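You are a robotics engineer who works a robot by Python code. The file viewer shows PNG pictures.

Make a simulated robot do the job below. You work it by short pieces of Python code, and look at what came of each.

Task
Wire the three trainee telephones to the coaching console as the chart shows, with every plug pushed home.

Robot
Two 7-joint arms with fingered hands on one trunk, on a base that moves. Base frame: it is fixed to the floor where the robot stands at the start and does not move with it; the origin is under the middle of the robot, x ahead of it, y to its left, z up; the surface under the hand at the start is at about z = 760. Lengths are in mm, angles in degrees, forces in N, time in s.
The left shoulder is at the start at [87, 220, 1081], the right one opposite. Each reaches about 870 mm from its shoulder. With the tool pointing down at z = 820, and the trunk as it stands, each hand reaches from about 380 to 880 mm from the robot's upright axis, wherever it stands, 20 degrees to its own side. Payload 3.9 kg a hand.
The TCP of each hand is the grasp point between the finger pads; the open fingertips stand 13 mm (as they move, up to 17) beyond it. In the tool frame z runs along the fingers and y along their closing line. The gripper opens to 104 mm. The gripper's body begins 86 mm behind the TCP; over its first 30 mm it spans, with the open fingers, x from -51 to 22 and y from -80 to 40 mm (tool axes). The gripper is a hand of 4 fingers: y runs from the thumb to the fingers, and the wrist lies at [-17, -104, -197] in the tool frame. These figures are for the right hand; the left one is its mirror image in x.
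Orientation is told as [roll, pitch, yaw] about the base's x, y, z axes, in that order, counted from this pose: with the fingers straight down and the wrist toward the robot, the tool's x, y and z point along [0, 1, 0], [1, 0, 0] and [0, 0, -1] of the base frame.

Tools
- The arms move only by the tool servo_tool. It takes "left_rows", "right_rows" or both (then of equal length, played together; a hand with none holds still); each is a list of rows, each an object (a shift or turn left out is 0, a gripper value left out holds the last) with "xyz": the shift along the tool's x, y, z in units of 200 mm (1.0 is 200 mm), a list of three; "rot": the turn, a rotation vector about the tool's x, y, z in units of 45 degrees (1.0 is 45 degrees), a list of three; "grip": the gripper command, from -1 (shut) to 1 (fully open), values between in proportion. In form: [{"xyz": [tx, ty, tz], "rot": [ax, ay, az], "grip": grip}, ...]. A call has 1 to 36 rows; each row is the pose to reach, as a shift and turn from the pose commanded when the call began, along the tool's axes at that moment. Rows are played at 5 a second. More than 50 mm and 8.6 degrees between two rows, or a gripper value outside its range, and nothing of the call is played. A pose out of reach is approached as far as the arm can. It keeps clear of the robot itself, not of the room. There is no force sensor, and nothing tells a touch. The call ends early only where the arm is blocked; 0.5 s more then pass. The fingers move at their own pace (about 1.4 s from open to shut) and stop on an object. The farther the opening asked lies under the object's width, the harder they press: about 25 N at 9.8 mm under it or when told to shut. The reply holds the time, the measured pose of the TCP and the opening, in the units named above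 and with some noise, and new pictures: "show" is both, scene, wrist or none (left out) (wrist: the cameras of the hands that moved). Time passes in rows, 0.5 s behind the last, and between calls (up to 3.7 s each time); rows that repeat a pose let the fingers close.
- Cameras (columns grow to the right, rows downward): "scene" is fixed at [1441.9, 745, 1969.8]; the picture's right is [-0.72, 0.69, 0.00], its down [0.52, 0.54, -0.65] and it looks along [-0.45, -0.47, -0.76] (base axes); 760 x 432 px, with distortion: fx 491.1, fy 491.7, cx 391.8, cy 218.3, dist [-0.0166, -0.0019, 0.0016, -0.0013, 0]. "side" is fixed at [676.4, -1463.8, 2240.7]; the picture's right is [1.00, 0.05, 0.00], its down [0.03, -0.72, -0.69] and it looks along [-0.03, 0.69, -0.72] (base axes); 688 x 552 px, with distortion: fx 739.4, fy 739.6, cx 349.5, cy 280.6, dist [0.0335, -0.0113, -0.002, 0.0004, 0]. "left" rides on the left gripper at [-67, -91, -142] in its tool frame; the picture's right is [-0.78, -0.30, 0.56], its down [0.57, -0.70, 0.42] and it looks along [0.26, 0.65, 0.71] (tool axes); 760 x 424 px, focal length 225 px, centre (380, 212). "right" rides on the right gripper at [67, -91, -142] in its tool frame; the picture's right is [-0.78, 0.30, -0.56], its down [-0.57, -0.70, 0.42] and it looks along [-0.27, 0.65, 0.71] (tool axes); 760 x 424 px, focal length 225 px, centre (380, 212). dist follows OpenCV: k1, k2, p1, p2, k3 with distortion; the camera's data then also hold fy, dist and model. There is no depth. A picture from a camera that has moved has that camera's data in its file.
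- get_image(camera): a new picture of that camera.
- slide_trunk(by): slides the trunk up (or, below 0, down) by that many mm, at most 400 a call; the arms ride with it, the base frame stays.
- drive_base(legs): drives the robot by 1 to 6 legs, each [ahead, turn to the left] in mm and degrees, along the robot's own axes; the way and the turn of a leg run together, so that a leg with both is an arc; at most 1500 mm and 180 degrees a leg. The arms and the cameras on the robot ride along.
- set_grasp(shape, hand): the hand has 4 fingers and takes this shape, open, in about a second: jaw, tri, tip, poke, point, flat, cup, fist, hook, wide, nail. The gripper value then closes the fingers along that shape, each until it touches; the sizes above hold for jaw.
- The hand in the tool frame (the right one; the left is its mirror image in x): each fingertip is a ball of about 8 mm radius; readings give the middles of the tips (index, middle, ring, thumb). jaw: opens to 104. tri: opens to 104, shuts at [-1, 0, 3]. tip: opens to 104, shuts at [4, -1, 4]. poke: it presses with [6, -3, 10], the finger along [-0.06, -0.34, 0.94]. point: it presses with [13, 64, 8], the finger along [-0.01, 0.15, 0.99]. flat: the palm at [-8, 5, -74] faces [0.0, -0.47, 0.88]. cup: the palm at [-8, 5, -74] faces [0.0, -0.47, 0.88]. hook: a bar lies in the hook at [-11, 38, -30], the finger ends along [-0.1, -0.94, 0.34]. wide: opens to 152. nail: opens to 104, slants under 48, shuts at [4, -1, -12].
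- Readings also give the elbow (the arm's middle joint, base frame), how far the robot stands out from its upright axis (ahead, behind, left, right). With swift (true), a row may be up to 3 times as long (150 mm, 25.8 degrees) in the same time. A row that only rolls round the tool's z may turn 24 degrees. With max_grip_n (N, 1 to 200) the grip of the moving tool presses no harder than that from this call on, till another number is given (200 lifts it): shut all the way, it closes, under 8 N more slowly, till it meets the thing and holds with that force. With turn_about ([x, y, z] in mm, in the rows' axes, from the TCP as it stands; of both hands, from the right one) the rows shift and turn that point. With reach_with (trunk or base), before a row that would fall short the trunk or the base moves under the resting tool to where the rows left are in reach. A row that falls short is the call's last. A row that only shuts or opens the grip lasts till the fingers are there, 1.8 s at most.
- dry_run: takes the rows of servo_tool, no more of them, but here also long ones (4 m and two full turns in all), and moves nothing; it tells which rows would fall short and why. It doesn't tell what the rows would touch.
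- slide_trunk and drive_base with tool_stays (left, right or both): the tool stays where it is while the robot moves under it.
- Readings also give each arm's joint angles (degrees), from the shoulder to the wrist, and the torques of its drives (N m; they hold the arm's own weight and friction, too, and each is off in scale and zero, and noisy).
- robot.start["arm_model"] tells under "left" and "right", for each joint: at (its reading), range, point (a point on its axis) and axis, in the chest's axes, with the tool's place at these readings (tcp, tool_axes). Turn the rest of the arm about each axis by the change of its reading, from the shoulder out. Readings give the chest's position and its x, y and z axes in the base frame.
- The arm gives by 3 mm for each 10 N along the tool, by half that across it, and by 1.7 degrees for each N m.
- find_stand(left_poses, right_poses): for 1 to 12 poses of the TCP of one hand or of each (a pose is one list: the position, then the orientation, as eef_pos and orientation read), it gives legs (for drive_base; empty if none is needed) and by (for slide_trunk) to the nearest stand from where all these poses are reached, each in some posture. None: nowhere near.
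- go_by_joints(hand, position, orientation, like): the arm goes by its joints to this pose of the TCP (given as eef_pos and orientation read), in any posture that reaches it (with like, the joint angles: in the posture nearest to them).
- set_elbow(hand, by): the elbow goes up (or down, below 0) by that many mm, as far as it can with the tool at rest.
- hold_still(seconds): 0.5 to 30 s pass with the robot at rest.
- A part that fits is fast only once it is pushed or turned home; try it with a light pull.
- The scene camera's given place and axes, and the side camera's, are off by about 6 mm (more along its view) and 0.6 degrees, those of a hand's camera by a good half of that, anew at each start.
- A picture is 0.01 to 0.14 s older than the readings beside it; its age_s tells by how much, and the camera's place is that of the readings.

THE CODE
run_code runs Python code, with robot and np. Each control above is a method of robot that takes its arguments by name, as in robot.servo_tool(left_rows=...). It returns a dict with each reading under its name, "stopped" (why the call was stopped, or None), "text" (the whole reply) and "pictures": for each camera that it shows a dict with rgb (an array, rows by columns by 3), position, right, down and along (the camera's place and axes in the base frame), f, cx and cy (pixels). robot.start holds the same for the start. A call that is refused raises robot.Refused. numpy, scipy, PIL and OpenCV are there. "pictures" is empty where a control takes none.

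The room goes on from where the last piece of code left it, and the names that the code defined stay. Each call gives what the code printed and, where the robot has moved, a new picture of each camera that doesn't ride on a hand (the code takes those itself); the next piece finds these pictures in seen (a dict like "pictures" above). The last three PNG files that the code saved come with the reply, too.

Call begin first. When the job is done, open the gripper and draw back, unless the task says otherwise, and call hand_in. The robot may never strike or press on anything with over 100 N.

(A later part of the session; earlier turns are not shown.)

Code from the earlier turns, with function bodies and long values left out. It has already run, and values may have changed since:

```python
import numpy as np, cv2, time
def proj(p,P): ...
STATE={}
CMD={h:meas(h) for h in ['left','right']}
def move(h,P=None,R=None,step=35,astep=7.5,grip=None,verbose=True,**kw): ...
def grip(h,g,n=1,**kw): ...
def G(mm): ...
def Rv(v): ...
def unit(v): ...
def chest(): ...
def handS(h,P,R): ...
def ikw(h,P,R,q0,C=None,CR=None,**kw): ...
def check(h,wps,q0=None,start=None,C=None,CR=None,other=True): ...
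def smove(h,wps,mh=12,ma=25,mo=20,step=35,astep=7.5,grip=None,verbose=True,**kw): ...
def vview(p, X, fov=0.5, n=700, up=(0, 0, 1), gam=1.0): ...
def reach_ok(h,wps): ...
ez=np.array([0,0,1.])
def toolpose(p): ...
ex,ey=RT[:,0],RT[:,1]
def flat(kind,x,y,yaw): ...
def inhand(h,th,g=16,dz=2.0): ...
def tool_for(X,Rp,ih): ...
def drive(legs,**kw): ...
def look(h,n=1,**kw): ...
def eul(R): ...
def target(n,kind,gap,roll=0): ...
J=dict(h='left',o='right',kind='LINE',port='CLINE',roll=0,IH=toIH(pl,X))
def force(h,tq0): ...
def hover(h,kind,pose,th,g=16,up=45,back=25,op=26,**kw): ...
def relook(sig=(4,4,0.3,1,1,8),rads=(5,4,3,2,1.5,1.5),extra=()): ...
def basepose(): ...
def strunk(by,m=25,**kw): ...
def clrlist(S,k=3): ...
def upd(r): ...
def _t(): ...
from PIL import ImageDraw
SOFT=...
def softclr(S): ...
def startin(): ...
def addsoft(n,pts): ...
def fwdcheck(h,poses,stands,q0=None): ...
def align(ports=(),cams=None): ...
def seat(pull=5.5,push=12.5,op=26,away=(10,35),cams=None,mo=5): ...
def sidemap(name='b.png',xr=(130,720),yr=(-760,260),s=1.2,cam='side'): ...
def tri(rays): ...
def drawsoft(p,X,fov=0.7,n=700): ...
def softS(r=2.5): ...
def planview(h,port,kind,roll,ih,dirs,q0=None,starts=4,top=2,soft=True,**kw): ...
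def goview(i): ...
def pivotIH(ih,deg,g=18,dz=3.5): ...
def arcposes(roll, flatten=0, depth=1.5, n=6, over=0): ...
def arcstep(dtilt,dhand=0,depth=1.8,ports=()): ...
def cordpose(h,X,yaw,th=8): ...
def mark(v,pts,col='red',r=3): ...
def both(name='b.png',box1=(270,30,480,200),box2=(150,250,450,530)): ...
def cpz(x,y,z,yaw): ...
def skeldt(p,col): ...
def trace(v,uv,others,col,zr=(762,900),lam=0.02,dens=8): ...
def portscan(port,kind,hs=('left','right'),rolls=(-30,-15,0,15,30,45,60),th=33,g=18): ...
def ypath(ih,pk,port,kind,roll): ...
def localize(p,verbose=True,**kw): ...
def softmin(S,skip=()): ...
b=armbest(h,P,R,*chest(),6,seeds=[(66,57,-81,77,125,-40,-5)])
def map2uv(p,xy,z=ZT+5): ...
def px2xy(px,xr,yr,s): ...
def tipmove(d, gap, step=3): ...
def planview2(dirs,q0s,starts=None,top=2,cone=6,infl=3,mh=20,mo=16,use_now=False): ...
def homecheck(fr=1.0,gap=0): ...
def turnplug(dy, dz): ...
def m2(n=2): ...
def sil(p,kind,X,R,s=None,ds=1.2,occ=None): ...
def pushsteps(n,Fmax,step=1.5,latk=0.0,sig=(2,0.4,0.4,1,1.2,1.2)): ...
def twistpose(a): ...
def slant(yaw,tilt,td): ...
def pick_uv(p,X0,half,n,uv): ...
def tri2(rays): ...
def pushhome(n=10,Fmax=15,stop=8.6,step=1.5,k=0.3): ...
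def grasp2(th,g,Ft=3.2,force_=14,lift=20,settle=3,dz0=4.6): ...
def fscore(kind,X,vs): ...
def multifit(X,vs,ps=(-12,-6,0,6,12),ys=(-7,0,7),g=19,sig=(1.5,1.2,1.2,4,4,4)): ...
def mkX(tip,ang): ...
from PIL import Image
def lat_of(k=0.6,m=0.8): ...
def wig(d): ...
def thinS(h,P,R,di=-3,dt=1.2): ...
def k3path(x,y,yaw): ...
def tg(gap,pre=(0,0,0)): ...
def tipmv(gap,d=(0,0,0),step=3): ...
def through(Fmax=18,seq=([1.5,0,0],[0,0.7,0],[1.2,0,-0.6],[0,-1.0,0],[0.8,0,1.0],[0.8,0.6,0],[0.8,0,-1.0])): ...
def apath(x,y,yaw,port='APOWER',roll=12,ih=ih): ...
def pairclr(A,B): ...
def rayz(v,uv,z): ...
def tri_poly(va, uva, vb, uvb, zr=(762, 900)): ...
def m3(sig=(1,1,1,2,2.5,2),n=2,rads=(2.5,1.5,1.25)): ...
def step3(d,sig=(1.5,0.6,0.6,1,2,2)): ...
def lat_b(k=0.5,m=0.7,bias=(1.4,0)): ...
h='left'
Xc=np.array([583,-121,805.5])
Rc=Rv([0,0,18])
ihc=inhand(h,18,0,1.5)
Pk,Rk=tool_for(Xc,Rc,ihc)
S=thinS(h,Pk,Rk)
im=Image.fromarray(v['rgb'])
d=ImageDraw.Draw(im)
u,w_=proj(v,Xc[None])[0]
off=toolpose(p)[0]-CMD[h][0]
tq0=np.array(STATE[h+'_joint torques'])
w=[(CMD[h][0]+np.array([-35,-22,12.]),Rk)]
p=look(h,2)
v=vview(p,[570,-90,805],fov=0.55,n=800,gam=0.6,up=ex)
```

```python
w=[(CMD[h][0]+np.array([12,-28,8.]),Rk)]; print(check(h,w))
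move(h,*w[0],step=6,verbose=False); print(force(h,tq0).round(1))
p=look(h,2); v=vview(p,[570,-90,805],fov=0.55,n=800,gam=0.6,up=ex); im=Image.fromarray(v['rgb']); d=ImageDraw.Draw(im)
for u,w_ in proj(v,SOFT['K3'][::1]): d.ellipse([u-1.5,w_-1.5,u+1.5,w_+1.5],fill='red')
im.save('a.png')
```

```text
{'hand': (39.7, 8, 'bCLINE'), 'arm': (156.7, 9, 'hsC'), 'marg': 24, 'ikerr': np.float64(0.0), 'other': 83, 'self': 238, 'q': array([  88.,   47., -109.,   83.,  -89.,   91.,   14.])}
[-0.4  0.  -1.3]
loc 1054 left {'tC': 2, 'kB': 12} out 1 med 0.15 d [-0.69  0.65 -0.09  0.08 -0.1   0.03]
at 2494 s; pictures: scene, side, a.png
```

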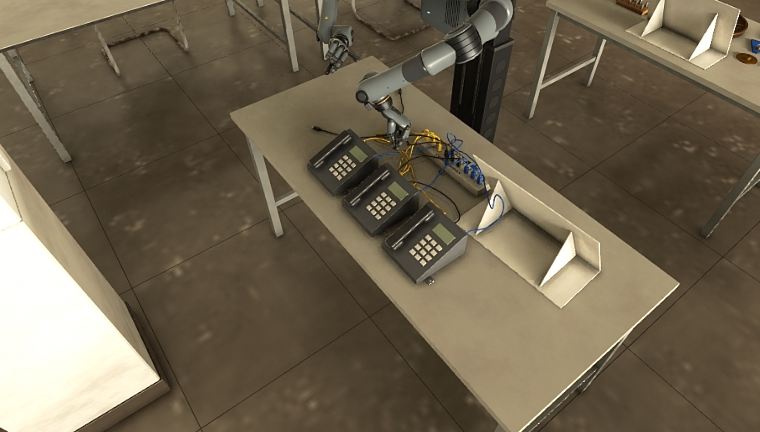

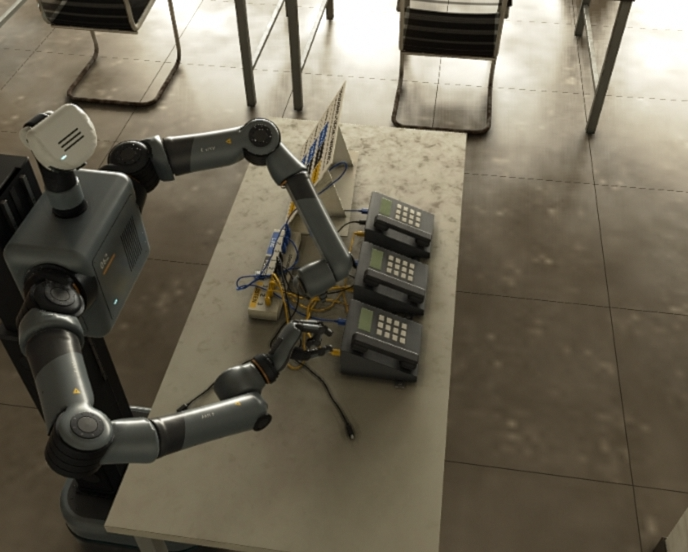

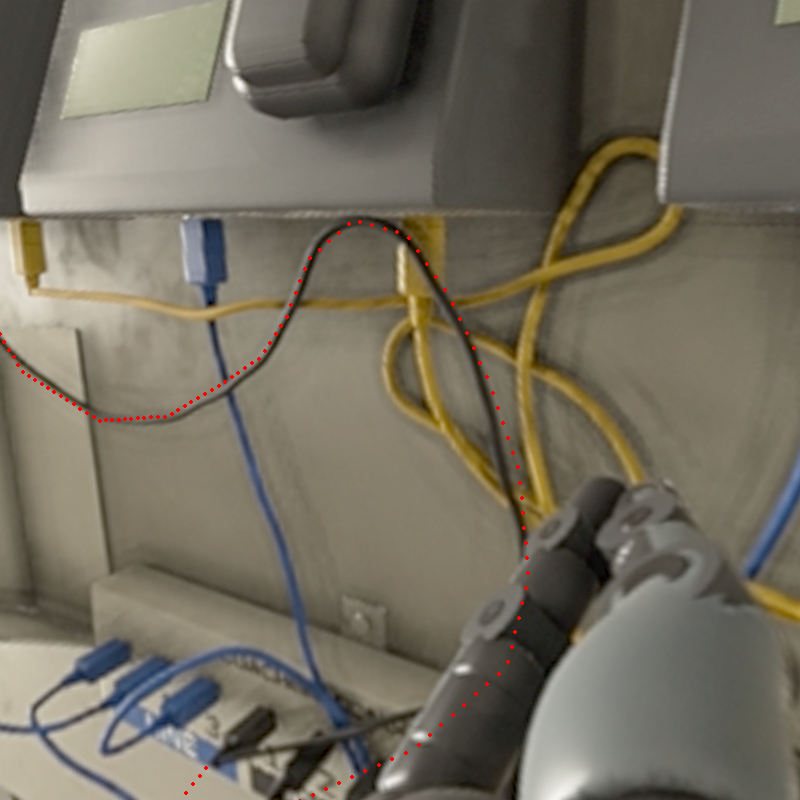

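```python
Xc=np.array([578,-121,803.]); Rc=Rv([0,0,16]); Pk,Rk=tool_for(Xc,Rc,inhand(h,15,0,-11))
S=thinS(h,Pk,Rk); print(clrlist(S,3))
smove(h,[(Pk+ez*42,Rk)],mh=8,step=10,grip=G(14),verbose=False); grip(h,G(14),3,max_grip_n=6)
p=look(h,1); off=toolpose(p)[0]-CMD[h][0]; tq0=np.array(STATE[h+'_joint torques'])
move(h,Pk-off,Rk,step=4,verbose=False); print(force(h,tq0).round(1))
p=look(h,2); v0=vview(p,Xc,fov=0.35,n=700,gam=0.6,up=ex)
print(grip(h,-1,4,max_grip_n=6),STATE['left_fingertips'])
move(h,CMD[h][0]+np.array([-4,-12,38.]),Rk,step=4,verbose=False); print(force(h,tq0).round(1),STATE['left_finger_gap'])
p=look(h,2); v=vview(p,[570,-90,805],fov=0.55,n=700,gam=0.6,up=ex); im=Image.fromarray(v['rgb']); d=ImageDraw.Draw(im)
for u,w_ in proj(v,SOFT['K3'][::1]): d.ellipse([u-1.5,w_-1.5,u+1.5,w_+1.5],fill='red')
Image.fromarray(np.hstack([v0['rgb'],np.array(im)])).save('a.png')
```

```text
[(-1.7, 1, 'bBLISTEN'), (20.9, 0, 'pBLISTEN'), (23.2, 0, 'table')]
loc 1055 left {'kB': 12} out 2 med 0.09 d [-0.29 -0.43  0.56  0.06 -0.04  0.01]
[-0.6  0.8  0.1]
loc 1056 left {'kB': 8} out 1 med 0.16 d [ 0.11 -0.18  0.16  0.15  0.    0.04]
0.0 [[-7.3, 3.1, 4.2], [11.7, -2.3, -52.4], [29.7, -7.1, -59.9], [0.1, -3.3, 2.9]]
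[-0.  -0.1 -0.2] 0.0
loc 1057 left {'kB': 12} out 0 med 0.09 d [ 0.44  0.54 -0.13  0.1  -0.05  0.09]
at 2507 s; pictures: scene, side, a.png
```

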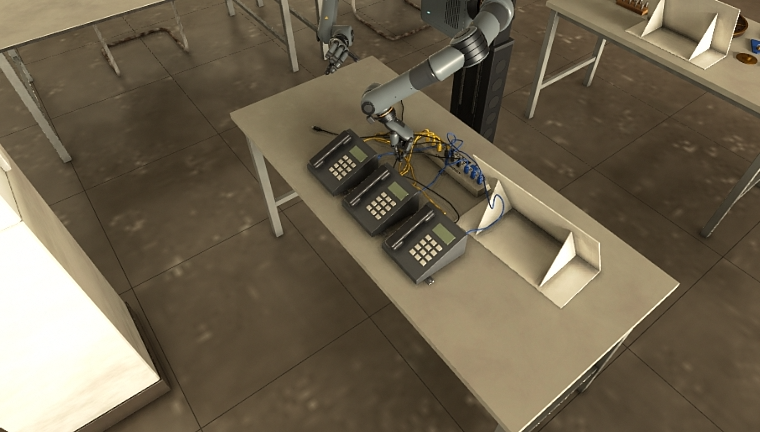

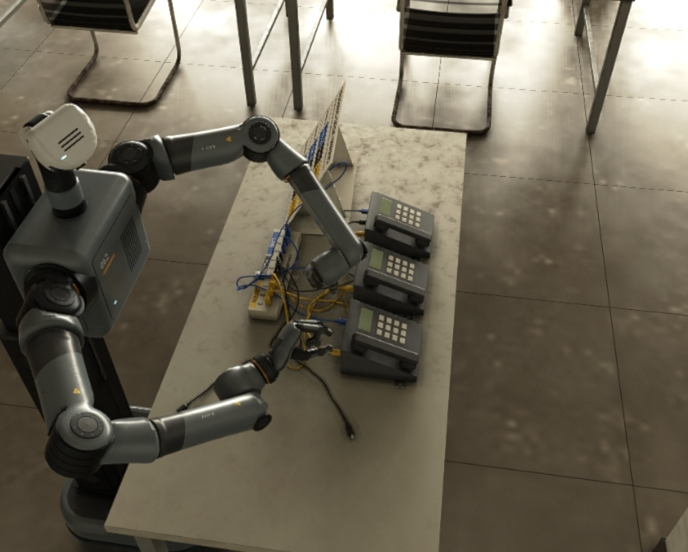

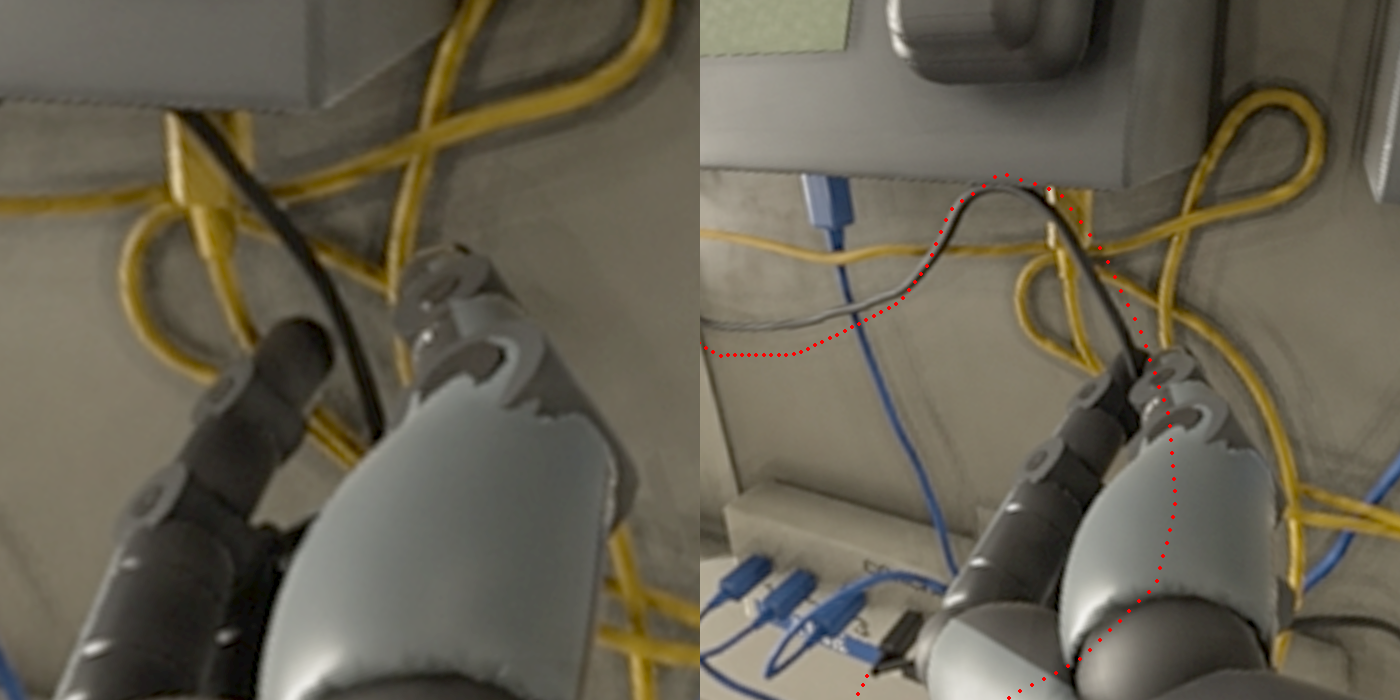

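```python
for d_ in ([-20,-15,28.],[-35,-15,8.]):
    w=[(CMD[h][0]+np.array(d_),Rk)]; print(check(h,w)['hand'],softclr(handS(h,*w[0]))[2:7])
    move(h,*w[0],step=6,verbose=False); print(CMD[h][0].round(),force(h,tq0).round(1))
p=look(h,2); v=vview(p,[560,-70,805],fov=0.6,n=800,gam=0.6,up=ex); im=Image.fromarray(v['rgb']); d=ImageDraw.Draw(im)
for u,w_ in proj(v,SOFT['K3'][::1]): d.ellipse([u-1.5,w_-1.5,u+1.5,w_+1.5],fill='red')
im.save('a.png')
```

```text
(45.8, 10, 'phC') [('Y3', 17, 21, [489, -150, 856]), ('Y1', 20, 0, [539, -147, 833]), ('Y2', 40, 0, [523, -133, 815]), ('K2', 32, 21, [478, -142, 847]), ('K1', 53, 21, [456, -140, 839])]
[ 549. -150.  861.] [-0.4  0.3 -0.3]
(63.9, 21, 'bLISTEN3') [('Y3', 10, 0, [506, -154, 848]), ('Y1', 11, 0, [506, -160, 850]), ('Y2', 30, 21, [435, -162, 863]), ('K2', 28, 1, [478, -142, 847]), ('K1', 48, 15, [453, -131, 844])]
[ 514. -165.  869.] [-1.5 -0.2 -1.2]
loc 1058 left {'con': 3, 'kB': 8} out 4 med 0.17 d [-0.13  0.15 -0.6   0.03  0.02 -0.12]
at 2511 s; pictures: scene, side, a.png
```

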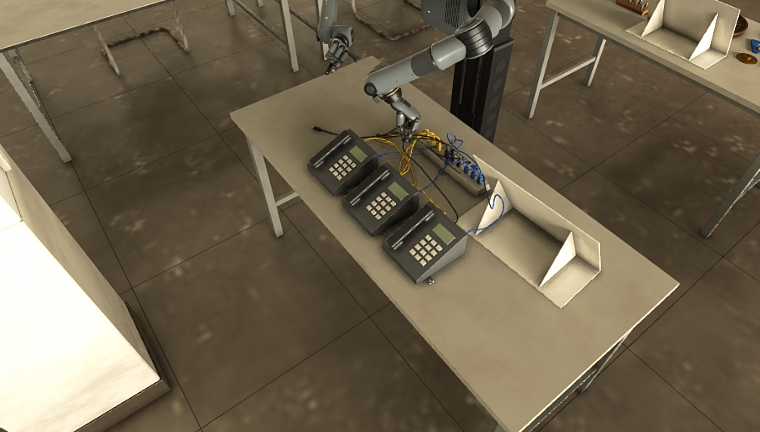

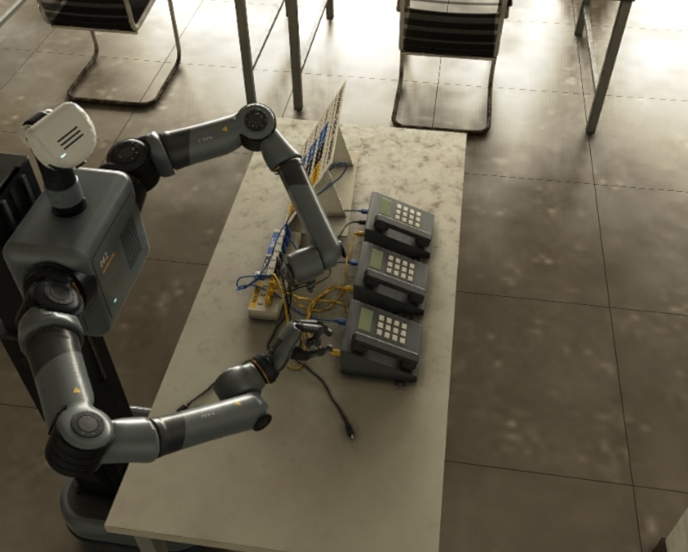

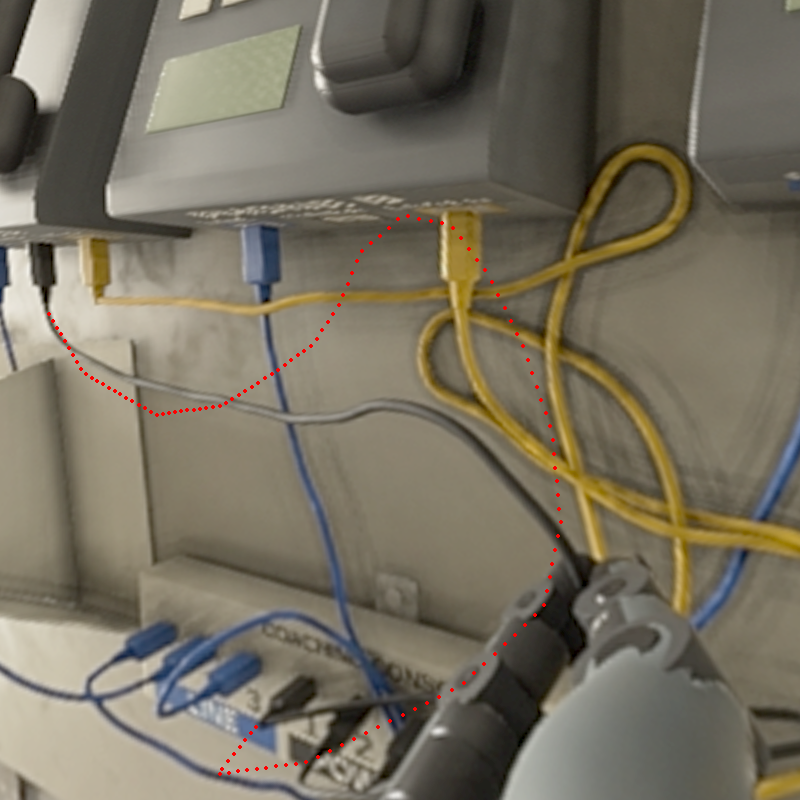

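```python
move(h,CMD[h][0]+np.array([-2,-8,-36.]),Rk,step=5,verbose=False); print(CMD[h][0].round(),force(h,tq0).round(1))
grip(h,G(22),4)
move(h,CMD[h][0]+np.array([8,0,90.]),Rk,step=8,verbose=False)
upd(robot.hold_still(seconds=2))
p=look(h,2); v=vview(p,[560,-70,805],fov=0.6,n=800,gam=0.6,up=ex); Image.fromarray(v['rgb']).save('a.png')
```

```text
[ 512. -173.  833.] [-1.5 -0.7 -1.6]
loc 1059 left {'con': 2, 'kB': 12, 'kA': 4} out 8 med 0.23 d [-0.21 -0.03 -0.29  0.14 -0.02 -0.06]
at 2520 s; pictures: scene, side, a.png
```

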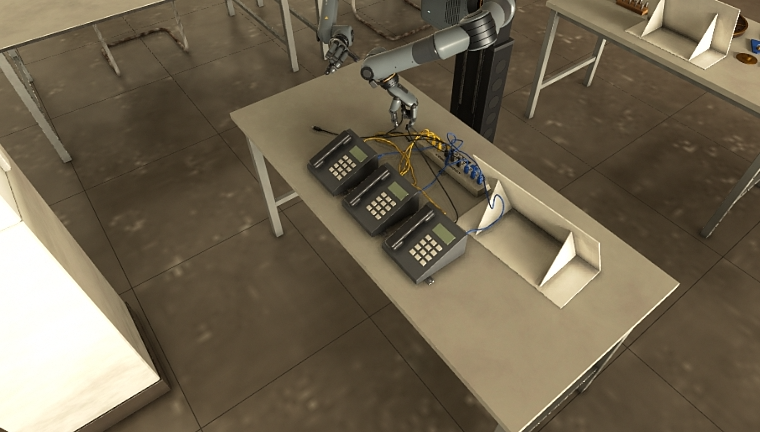

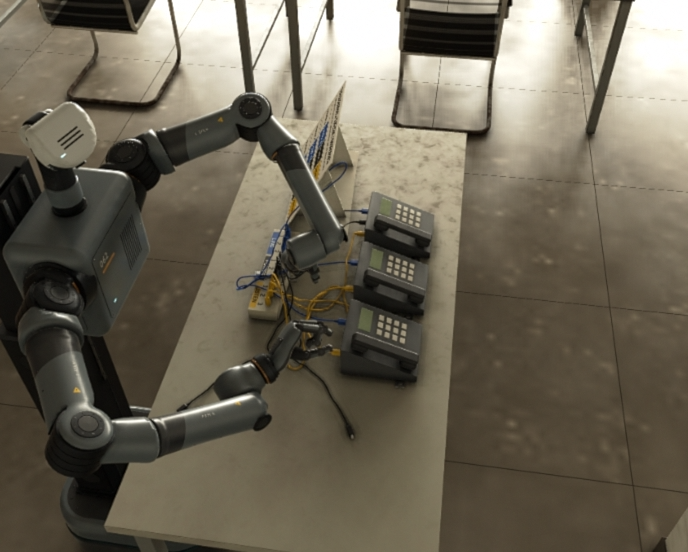

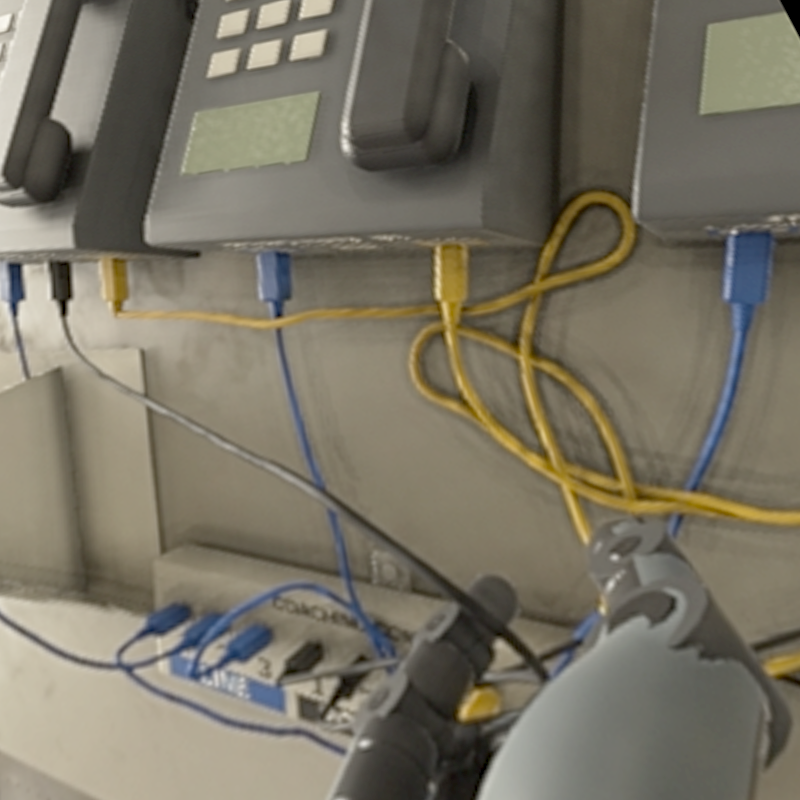

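```python
print(force(h,tq0).round(1))
move(h,CMD[h][0]+np.array([-3,0,-70.]),Rk,step=8,verbose=False)
w=[(CMD[h][0]+np.array([8,30,-8.]),Rk),(CMD[h][0]+np.array([15,55,10.]),Rk)]; print(check(h,w)['hand'])
smove(h,w,step=6,verbose=False)
upd(robot.hold_still(seconds=1.5))
p=look(h,2); v=vview(p,[540,-90,815],fov=0.7,n=800,gam=0.6,up=ex); Image.fromarray(v['rgb']).save('a.png')
```

```text
[-0.9 -1.3 -0.7]
(60.8, 21, 'bLISTEN3')
loc 1060 left {'tB': 1, 'tA': 1, 'kB': 8} out 3 med 0.15 d [-0.05 -0.92  0.13 -0.05 -0.01  0.08]
at 2527 s; pictures: scene, side, a.png
```

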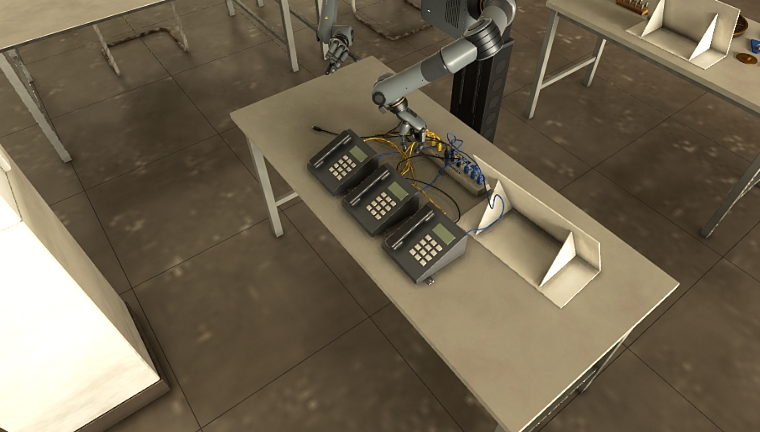

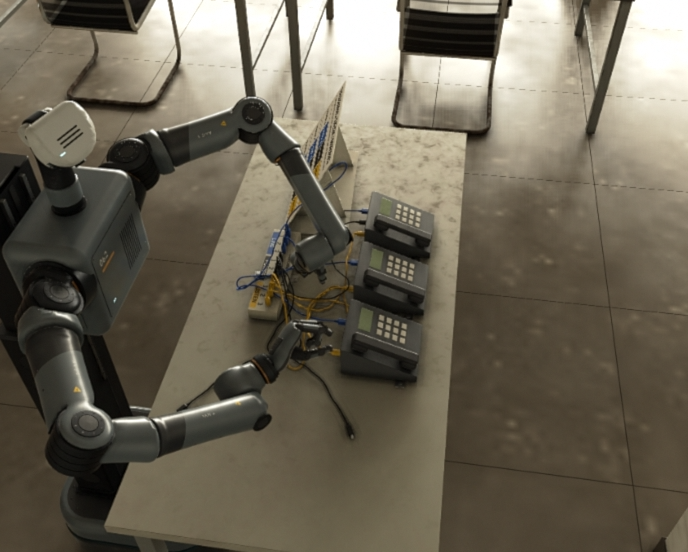

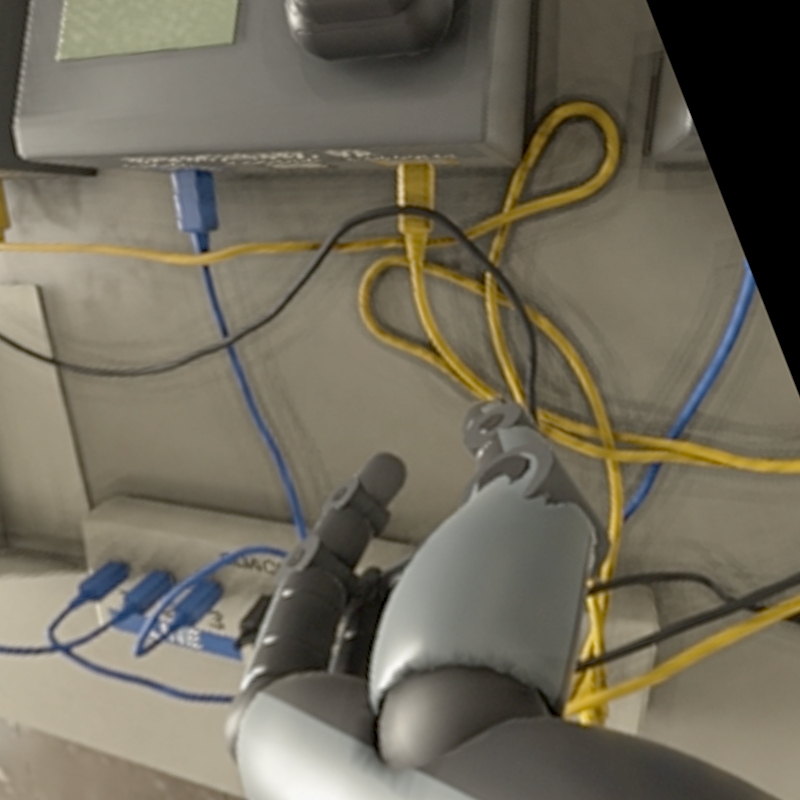

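```python
smove(h,[(CMD[h][0]+np.array([0,0,110.]),Rk)],step=12,verbose=False)
addsoft('K3',[(419,5,830),(420,-5,862),(435,-50,858),(460,-100,835),(490,-135,812),(530,-145,806),(570,-140,806),(598,-122,807),(612,-95,808),(606,-68,807),(590,-45,803),(572,-10,799),(559,38,797),(555,90,795),(580,145,797),(620,172,798)])
addsoft('Y1',[(402,-161,830),(410,-158,860),(440,-145,855),(490,-130,800),(540,-125,772),(600,-135,765),(650,-150,765),(665,-175,765),(640,-175,767),(612,-130,772),(601,-78,786),(602,-57,793),(603,-31,801),(602,-6,803),(611,63,799),(615,117,799)])
sidemap('b.png',(120,760),(-700,200),1.4)
ihb=inhand(h,27,20,3.8)
def bpath(x,y,yaw,port,roll,mid):
    Xa,Ra=target(port,'POWER',6,roll)
    ps=[flat('POWER',x,y,yaw),(np.array([x,y,850.]),Rv([0,0,yaw]))]+mid+[(Xa+ez*110-ex*20,Ra),(Xa,Ra),target(port,'POWER',-15,roll)]
    return [tool_for(*p,ihb) for p in ps]
WB=bpath(225,-487,-130,'BPOWER',8,[(np.array([380,-440,940.]),Rv([0,0,-85])),(np.array([520,-280,980.]),Rv([0,0,-40]))])
for z in (1130,1165,1200,1250,1300):
    C2=np.r_[chest()[0][:2],z]; CR2=chest()[1]
    q,e=ikw(h,*WB[-1],[85,55,-113,88,-116,75,-5],C2,CR2,marg=10)
    c=check(h,WB[-2::-1],q0=q,start=WB[-1],C=C2,CR=CR2,other=False)
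    print(z,q.round().astype(int).tolist(),'m',c['marg'],'ik',c['ikerr'],'self',c['self'],'arm',c['arm'][::2],c['q'].astype(int).tolist())
```

```text
1130 [91, 63, -115, 93, -116, 82, -4] m 4 ik 0.1 self 7 arm (118.3, 'bLISTEN2') [98, 19, -109, 132, -152, 63, -26]
1165 [87, 59, -115, 89, -117, 79, -2] m 6 ik 0.1 self 7 arm (120.2, 'bLISTEN3') [95, 15, -113, 128, -157, 63, -23]
1200 [83, 55, -115, 85, -119, 77, 0] m 2 ik 0.1 self 7 arm (121.7, 'bLISTEN3') [91, 12, -117, 123, -162, 62, -21]
1250 [77, 50, -116, 77, -120, 73, 2] m 2 ik 0.2 self 7 arm (123.4, 'bLISTEN3') [106, -14, -129, 113, -162, 58, 9]
1300 [71, 43, -115, 67, -121, 70, 2] m 2 ik 7.2 self 5 arm (124.4, 'bLISTEN3') [100, -21, -135, 103, -162, 56, 11]
at 2530 s; pictures: scene, side, b.png
```

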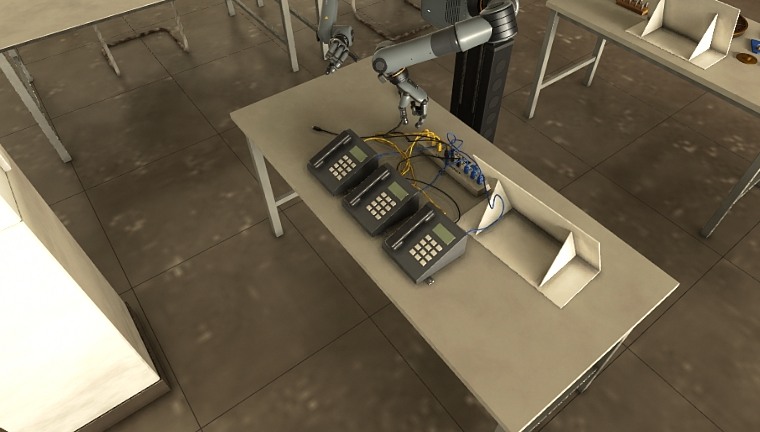

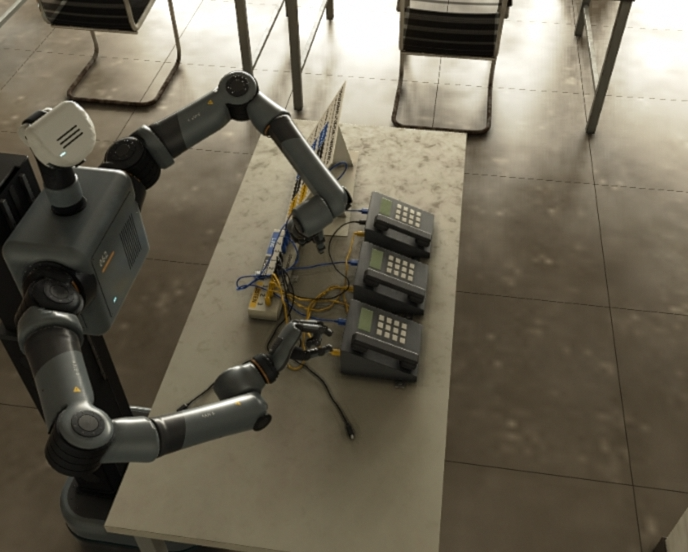

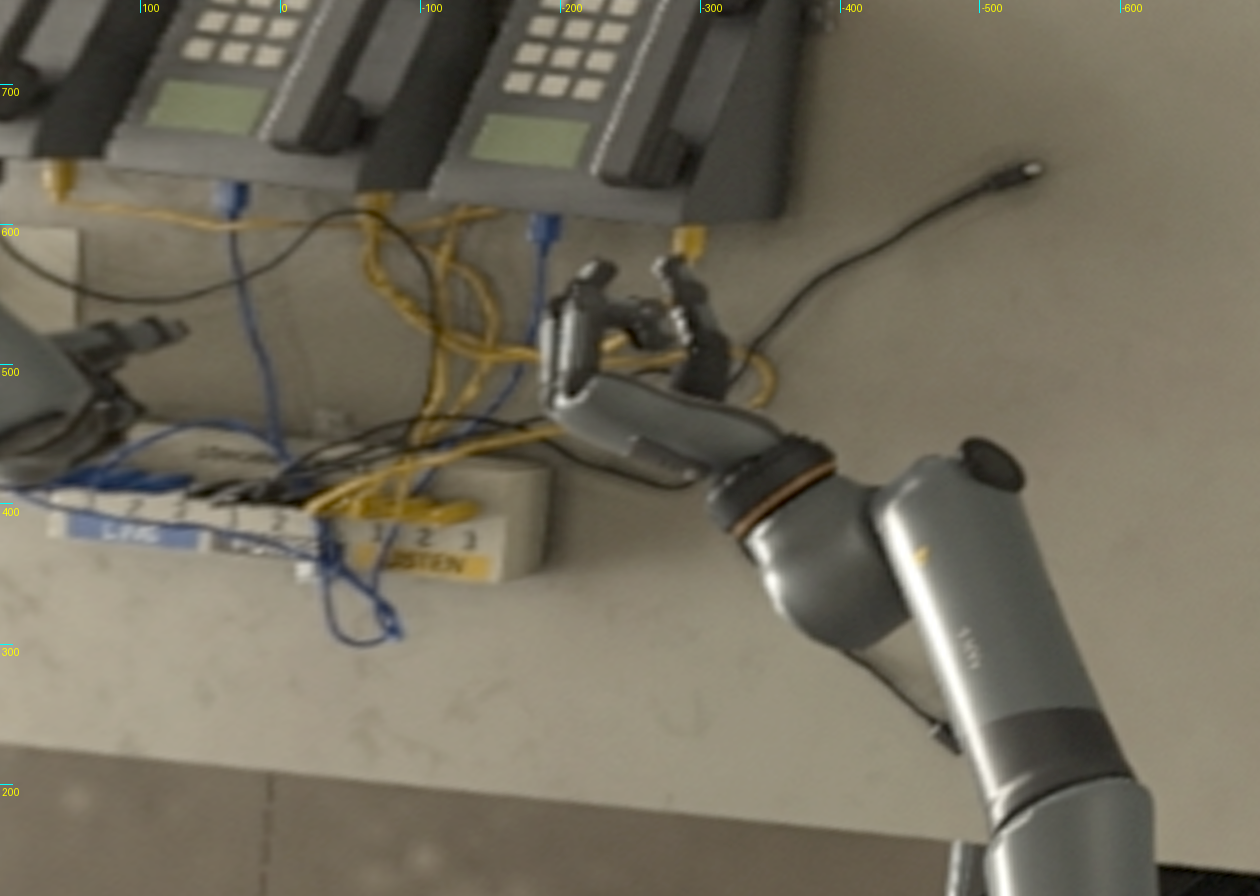

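```python
WC=bpath(638,-537,-67,'CPOWER',5,[(np.array([560,-460,900.]),Rv([0,0,-40]))])
b=basepose(); u=Rv([0,0,b[2]])[:,0]
for back in (60,90,120):
  for z in (1165,1200):
    C2=np.r_[chest()[0][:2]-u[:2]*back,z]; CR2=chest()[1]
    for nm,W_ in (('B',WB),('C',WC)):
        q,e=ikw(h,*W_[-1],[85,55,-113,88,-116,75,-5],C2,CR2,marg=10)
        c=check(h,W_[-2::-1],q0=q,start=W_[-1],C=C2,CR=CR2,other=False)
        print(back,z,nm,q.round().astype(int).tolist(),'m',c['marg'],'ik',c['ikerr'],'self',c['self'],'arm',c['arm'][::2],c['q'].astype(int).tolist())
```

```text
Traceback (most recent call last):
  File "code520", line 2, in <module>
    b=basepose(); u=Rv([0,0,b[2]])[:,0]
TypeError: basepose() missing 2 required positional arguments: 'p' and 'mode'
at 2530 s; pictures: none, as the robot has not moved
```

```python
u=chest()[1][:,0]
for back in (60,90,120):
  for z in (1165,1200):
    C2=np.r_[chest()[0][:2]-u[:2]*back,z]; CR2=chest()[1]
    for nm,W_ in (('B',WB),('C',WC)):
        q,e=ikw(h,*W_[-1],[85,55,-113,88,-116,75,-5],C2,CR2,marg=10)
        c=check(h,W_[-2::-1],q0=q,start=W_[-1],C=C2,CR=CR2,other=False)
        print(back,z,nm,q.round().astype(int).tolist(),'m',c['marg'],'ik',c['ikerr'],'self',c['self'],'arm',c['arm'][::2],c['q'].astype(int).tolist())
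```

```text
60 1165 B [85, 52, -113, 73, -114, 77, -10] m 9 ik 0.2 self 67 arm (116.5, 'bLISTEN3') [91, 26, -111, 123, -155, 53, -36]
60 1165 C [86, 25, -104, 60, -108, 89, -3] m 16 ik 0.2 self 173 arm (131.0, 'hsC') [82, 2, -99, 33, -117, 54, -54]
60 1200 B [81, 49, -113, 69, -115, 74, -9] m 4 ik 0.2 self 67 arm (117.8, 'bLISTEN3') [88, 22, -114, 118, -160, 53, -33]
60 1200 C [82, 22, -105, 55, -110, 87, -3] m 18 ik 0.2 self 156 arm (132.1, 'hsC') [78, -4, -98, 22, -118, 50, -58]
90 1165 B [84, 48, -111, 64, -113, 76, -15] m 11 ik 0.2 self 97 arm (114.4, 'bLISTEN3') [90, 29, -109, 119, -153, 49, -42]
90 1165 C [85, 21, -104, 49, -108, 88, -9] m 2 ik 0.3 self 140 arm (132.8, 'hsC') [79, -11, -90, 4, -116, 48, -72]
90 1200 B [80, 44, -111, 59, -114, 73, -14] m 6 ik 0.3 self 97 arm (115.6, 'bLISTEN3') [87, 25, -113, 115, -158, 48, -38]
90 1200 C [81, 17, -104, 43, -109, 85, -10] m 2 ik 105.6 self 131 arm (133.9, 'hsC') [77, -17, -45, 4, -162, 42, -73]
120 1165 B [82, 43, -110, 54, -111, 74, -21] m 14 ik 0.3 self 127 arm (112.1, 'bLISTEN3') [88, 32, -108, 115, -150, 44, -48]
120 1165 C [84, 16, -103, 36, -108, 86, -16] m 2 ik 68.0 self 149 arm (134.3, 'phC') [75, -10, -45, 13, -162, 51, -74]
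120 1200 B [78, 39, -110, 48, -112, 72, -21] m 9 ik 0.0 self 127 arm (113.1, 'bLISTEN3') [86, 28, -111, 111, -155, 43, -44]
120 1200 C [79, 10, -103, 28, -109, 83, -18] m 2 ik 139.7 self 135 arm (135.6, 'phC') [75, -11, -53, 15, -162, 48, -66]
at 2530 s; pictures: none, as the robot has not moved
```

```python
P2,R2=CMD['right']; print(P2); w=[(np.array([540,-800,1060.]),Rv([0,0,-25])@R2)]; print(check('right',w),reach_ok('right',w)); smove('right',w,verbose=False)
drive([[-55.,0.]]); strunk(1165-chest()[0][2])
ihp=inhand(h,27,21,2.8); Pp,Rp_=tool_for(*flat('POWER',225,-487,-130),ihp)
w=[(np.array([420,-300,960.]),Rv([0,0,-70])@CMD[h][1]),(Pp+np.array([25,30,110.]),Rp_)]; print(check(h,w),reach_ok(h,w))
```

```text
[ 585.68 -467.17 1025.11]
{'hand': (186.0, 37, 'table'), 'arm': (235.5, 9, 'table'), 'marg': 9, 'ikerr': np.float64(0.0), 'other': 189, 'self': 237, 'q': array([  54.,  109.,  -89.,  103., -104.,  -49.,  163.])} True
drive None [-36.5, -333.4, -6.4] [-38.5, -334.5, 1200.1]
trunk None [-39.0, -334.1, 1164.0]
{'hand': (100.6, 0, 'bLISTEN1'), 'arm': (251.9, 9, 'bLISTEN3'), 'marg': 7, 'ikerr': np.float64(0.3), 'other': 279, 'self': 83, 'q': array([ 101.,   46., -103.,  135., -137.,   49.,  -50.])} True
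at 2535 s; pictures: scene, side
```

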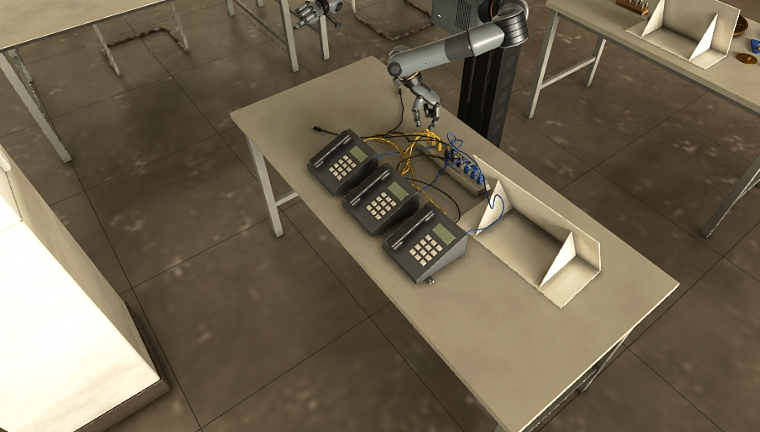

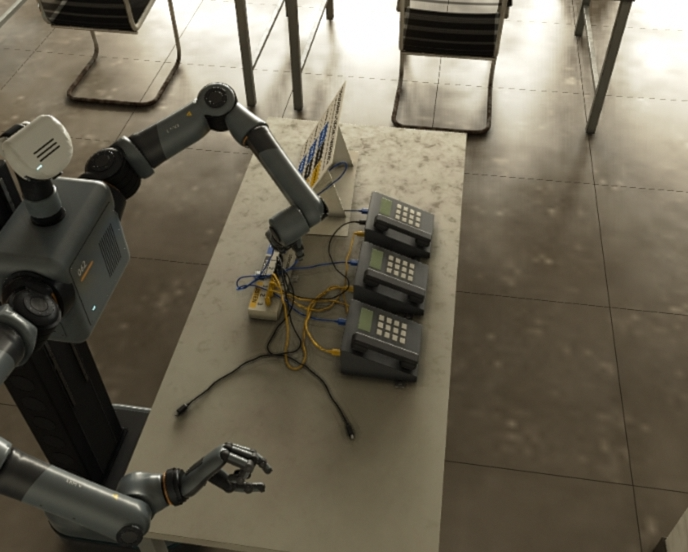

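```python
smove(h,w,grip=G(17),verbose=True)
hover(h,'POWER',flat('POWER',225,-487,-130),27,21,op=17)
```

```text
left at [267.0, -438.3, 881.2] [-26.1, 7.6, -19.9] err [ 0.42 -1.16  0.43] [-0.04 -0.03 -0.23] q [101.2, 45.8, -103.0, 134.9, -137.3, 48.5, -49.8] gap 13.8
   clr (100.6, 0, 'bLISTEN1') (251.9, 9, 'bLISTEN3') now arm (259.4, 9, 'bLISTEN3')
loc 1061 left {'C': 17} out 1 med 0.11 d [-0.27  0.21 -0.34  0.06 -0.01  0.04]
fit POWER [(1061, 68, 93)] dx [ 0.27  0.83  0.06 -1.08 -0.07  1.45] sd [0.16 0.13 0.3  0.94 0.96 0.46] {}
plug [ 225.7  -487.93  766.37] [  -1.08   -0.06 -128.54] q [  90.6   37.2 -105.4  129.2 -149.8   52.5  -45.8]
at 2542 s; pictures: scene, side, a.png
```

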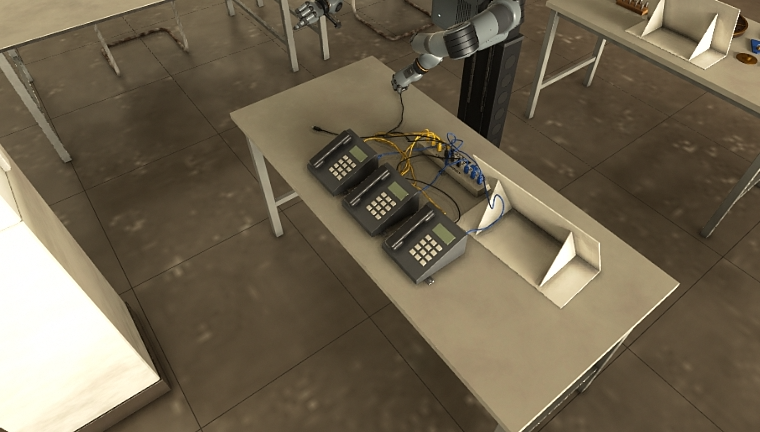

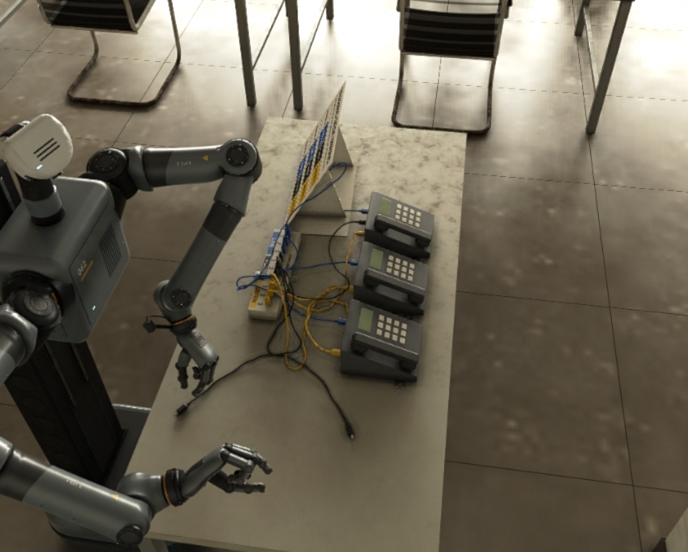

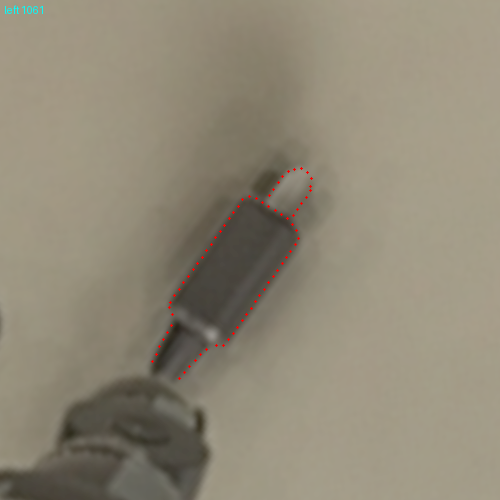

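```python
grip(h,G(17),2,max_grip_n=13)
grasp2(27,21,force_=13)
```

```text
down 0.5 F [-0.5 -0.7 -3.3]
closed 7.7 [ -7.5  10.5   4.6   0.4 -10.8   1.6] tips z [np.float64(770.3), np.float64(772.5)] F [ 0.6  0.1 -2.8]
fit POWER [(1064, 65, 82)] dx [ 0.96  1.74  0.5  -4.   -0.32 -0.82] sd [0.13 0.3  0.75 1.95 1.96 0.93] {}
held 6.8 [ -8.   12.3   4.6   1.  -10.4   3.9] tips in plug [array([-22.1,  12.4,   3.6]), array([-21.6, -12. ,   1.6])] [  -4.17   -0.44 -129.35]
at 2554 s; pictures: scene, side, a.png
```

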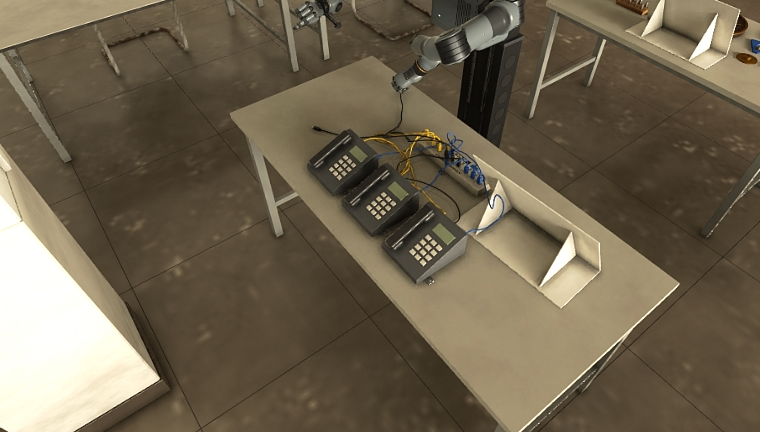

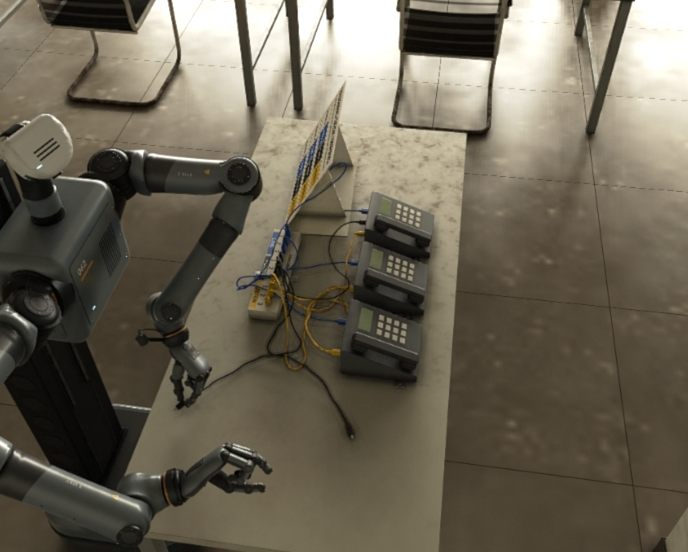

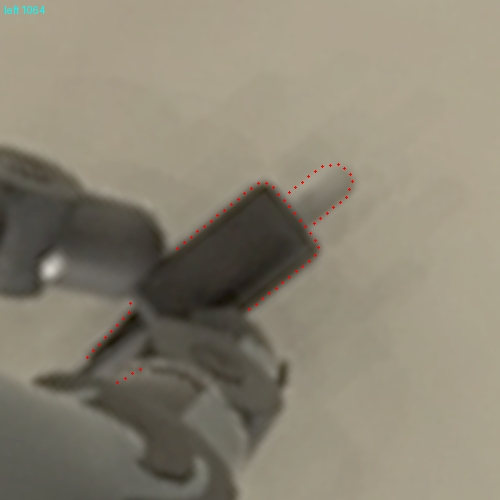

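```python
tq0=np.array(STATE[h+'_joint torques']); a=J['X'][1][:,0].copy(); a[2]=0; a=unit(a)
P1,R1=CMD[h]
move(h,P1-ez*19,R1,step=4,verbose=False); print(force(h,tq0).round(1),np.array(STATE[h+'_eef_pos']))
grip(h,G(16),3)
move(h,CMD[h][0]+ez*14-a*4,step=4,verbose=False)
X=J['X']; J['pose']=flat('POWER',X[0][0],X[0][1],eul(X[1])[2])
relook(sig=(2,2,0.5,1,1,6),rads=(3,2,1.5,1.5))
```

```text
[-0.3 -0.6 -1. ] [ 241.1 -466.7  772.9]
loc 1065 left {'C': 17} out 1 med 0.17 d [-0.27  0.2  -0.26  0.05 -0.01  0.03]
fit POWER [(1065, 53, 83)] dx [ 0.34  0.09  0.14 -0.85 -0.29  1.95] sd [0.15 0.21 0.49 0.96 0.97 0.53] {}
plug [ 227.06 -489.28  766.5 ] [  -0.85   -0.27 -127.41] q [  86.1   30.8 -105.7  125.6 -153.7   56.9  -42.6]
at 2559 s; pictures: scene, side, a.png
```

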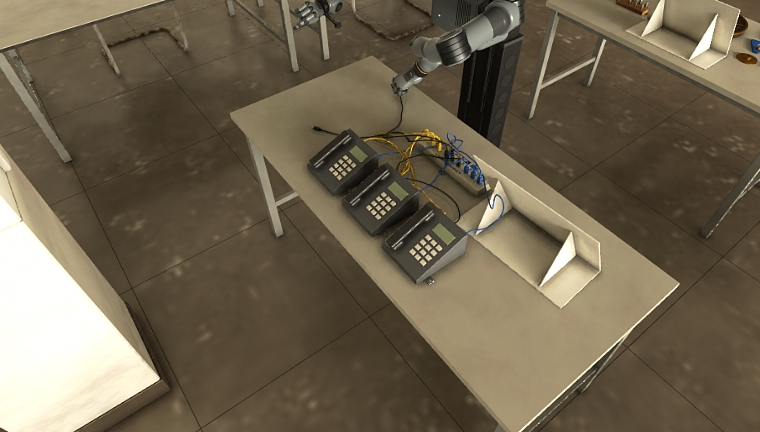

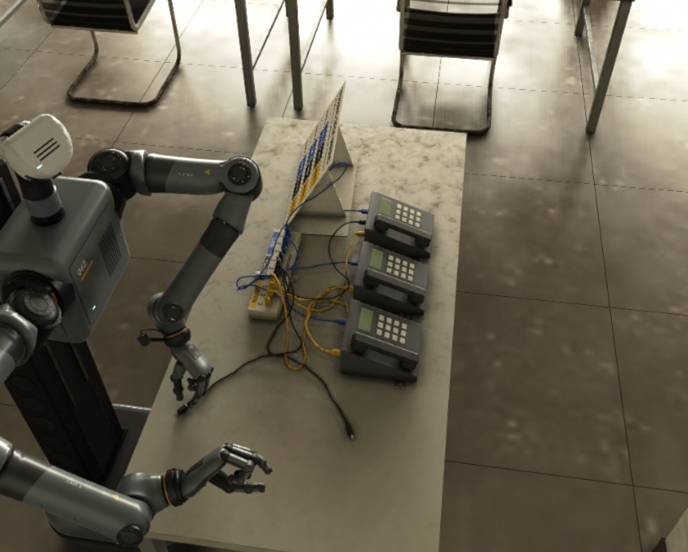

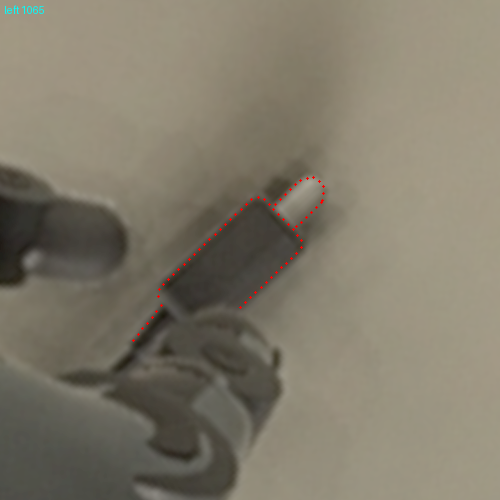

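```python
grasp2(27,19,force_=13)
```

```text
down 0.0 F [-0.5 -1.1 -3.3]
closed 8.9 [ -8.4  10.5   4.2  -0.2 -12.3   2.3] tips z [np.float64(770.9), np.float64(772.1)] F [-0.2 -1.6 -2.2]
fit POWER [(1068, 58, 78)] dx [ 0.95  0.48  0.31 -3.64  0.64 -1.46] sd [0.14 0.3  0.76 2.04 2.05 0.96] {}
held 8.9 [ -8.4  10.5   4.2  -0.2 -12.3   2.3] tips in plug [array([-19.5,  12. ,   4.3]), array([-18.6, -12.3,   3.9])] [  -3.8     0.48 -129.  ]
at 2569 s; pictures: scene, side, a.png
```

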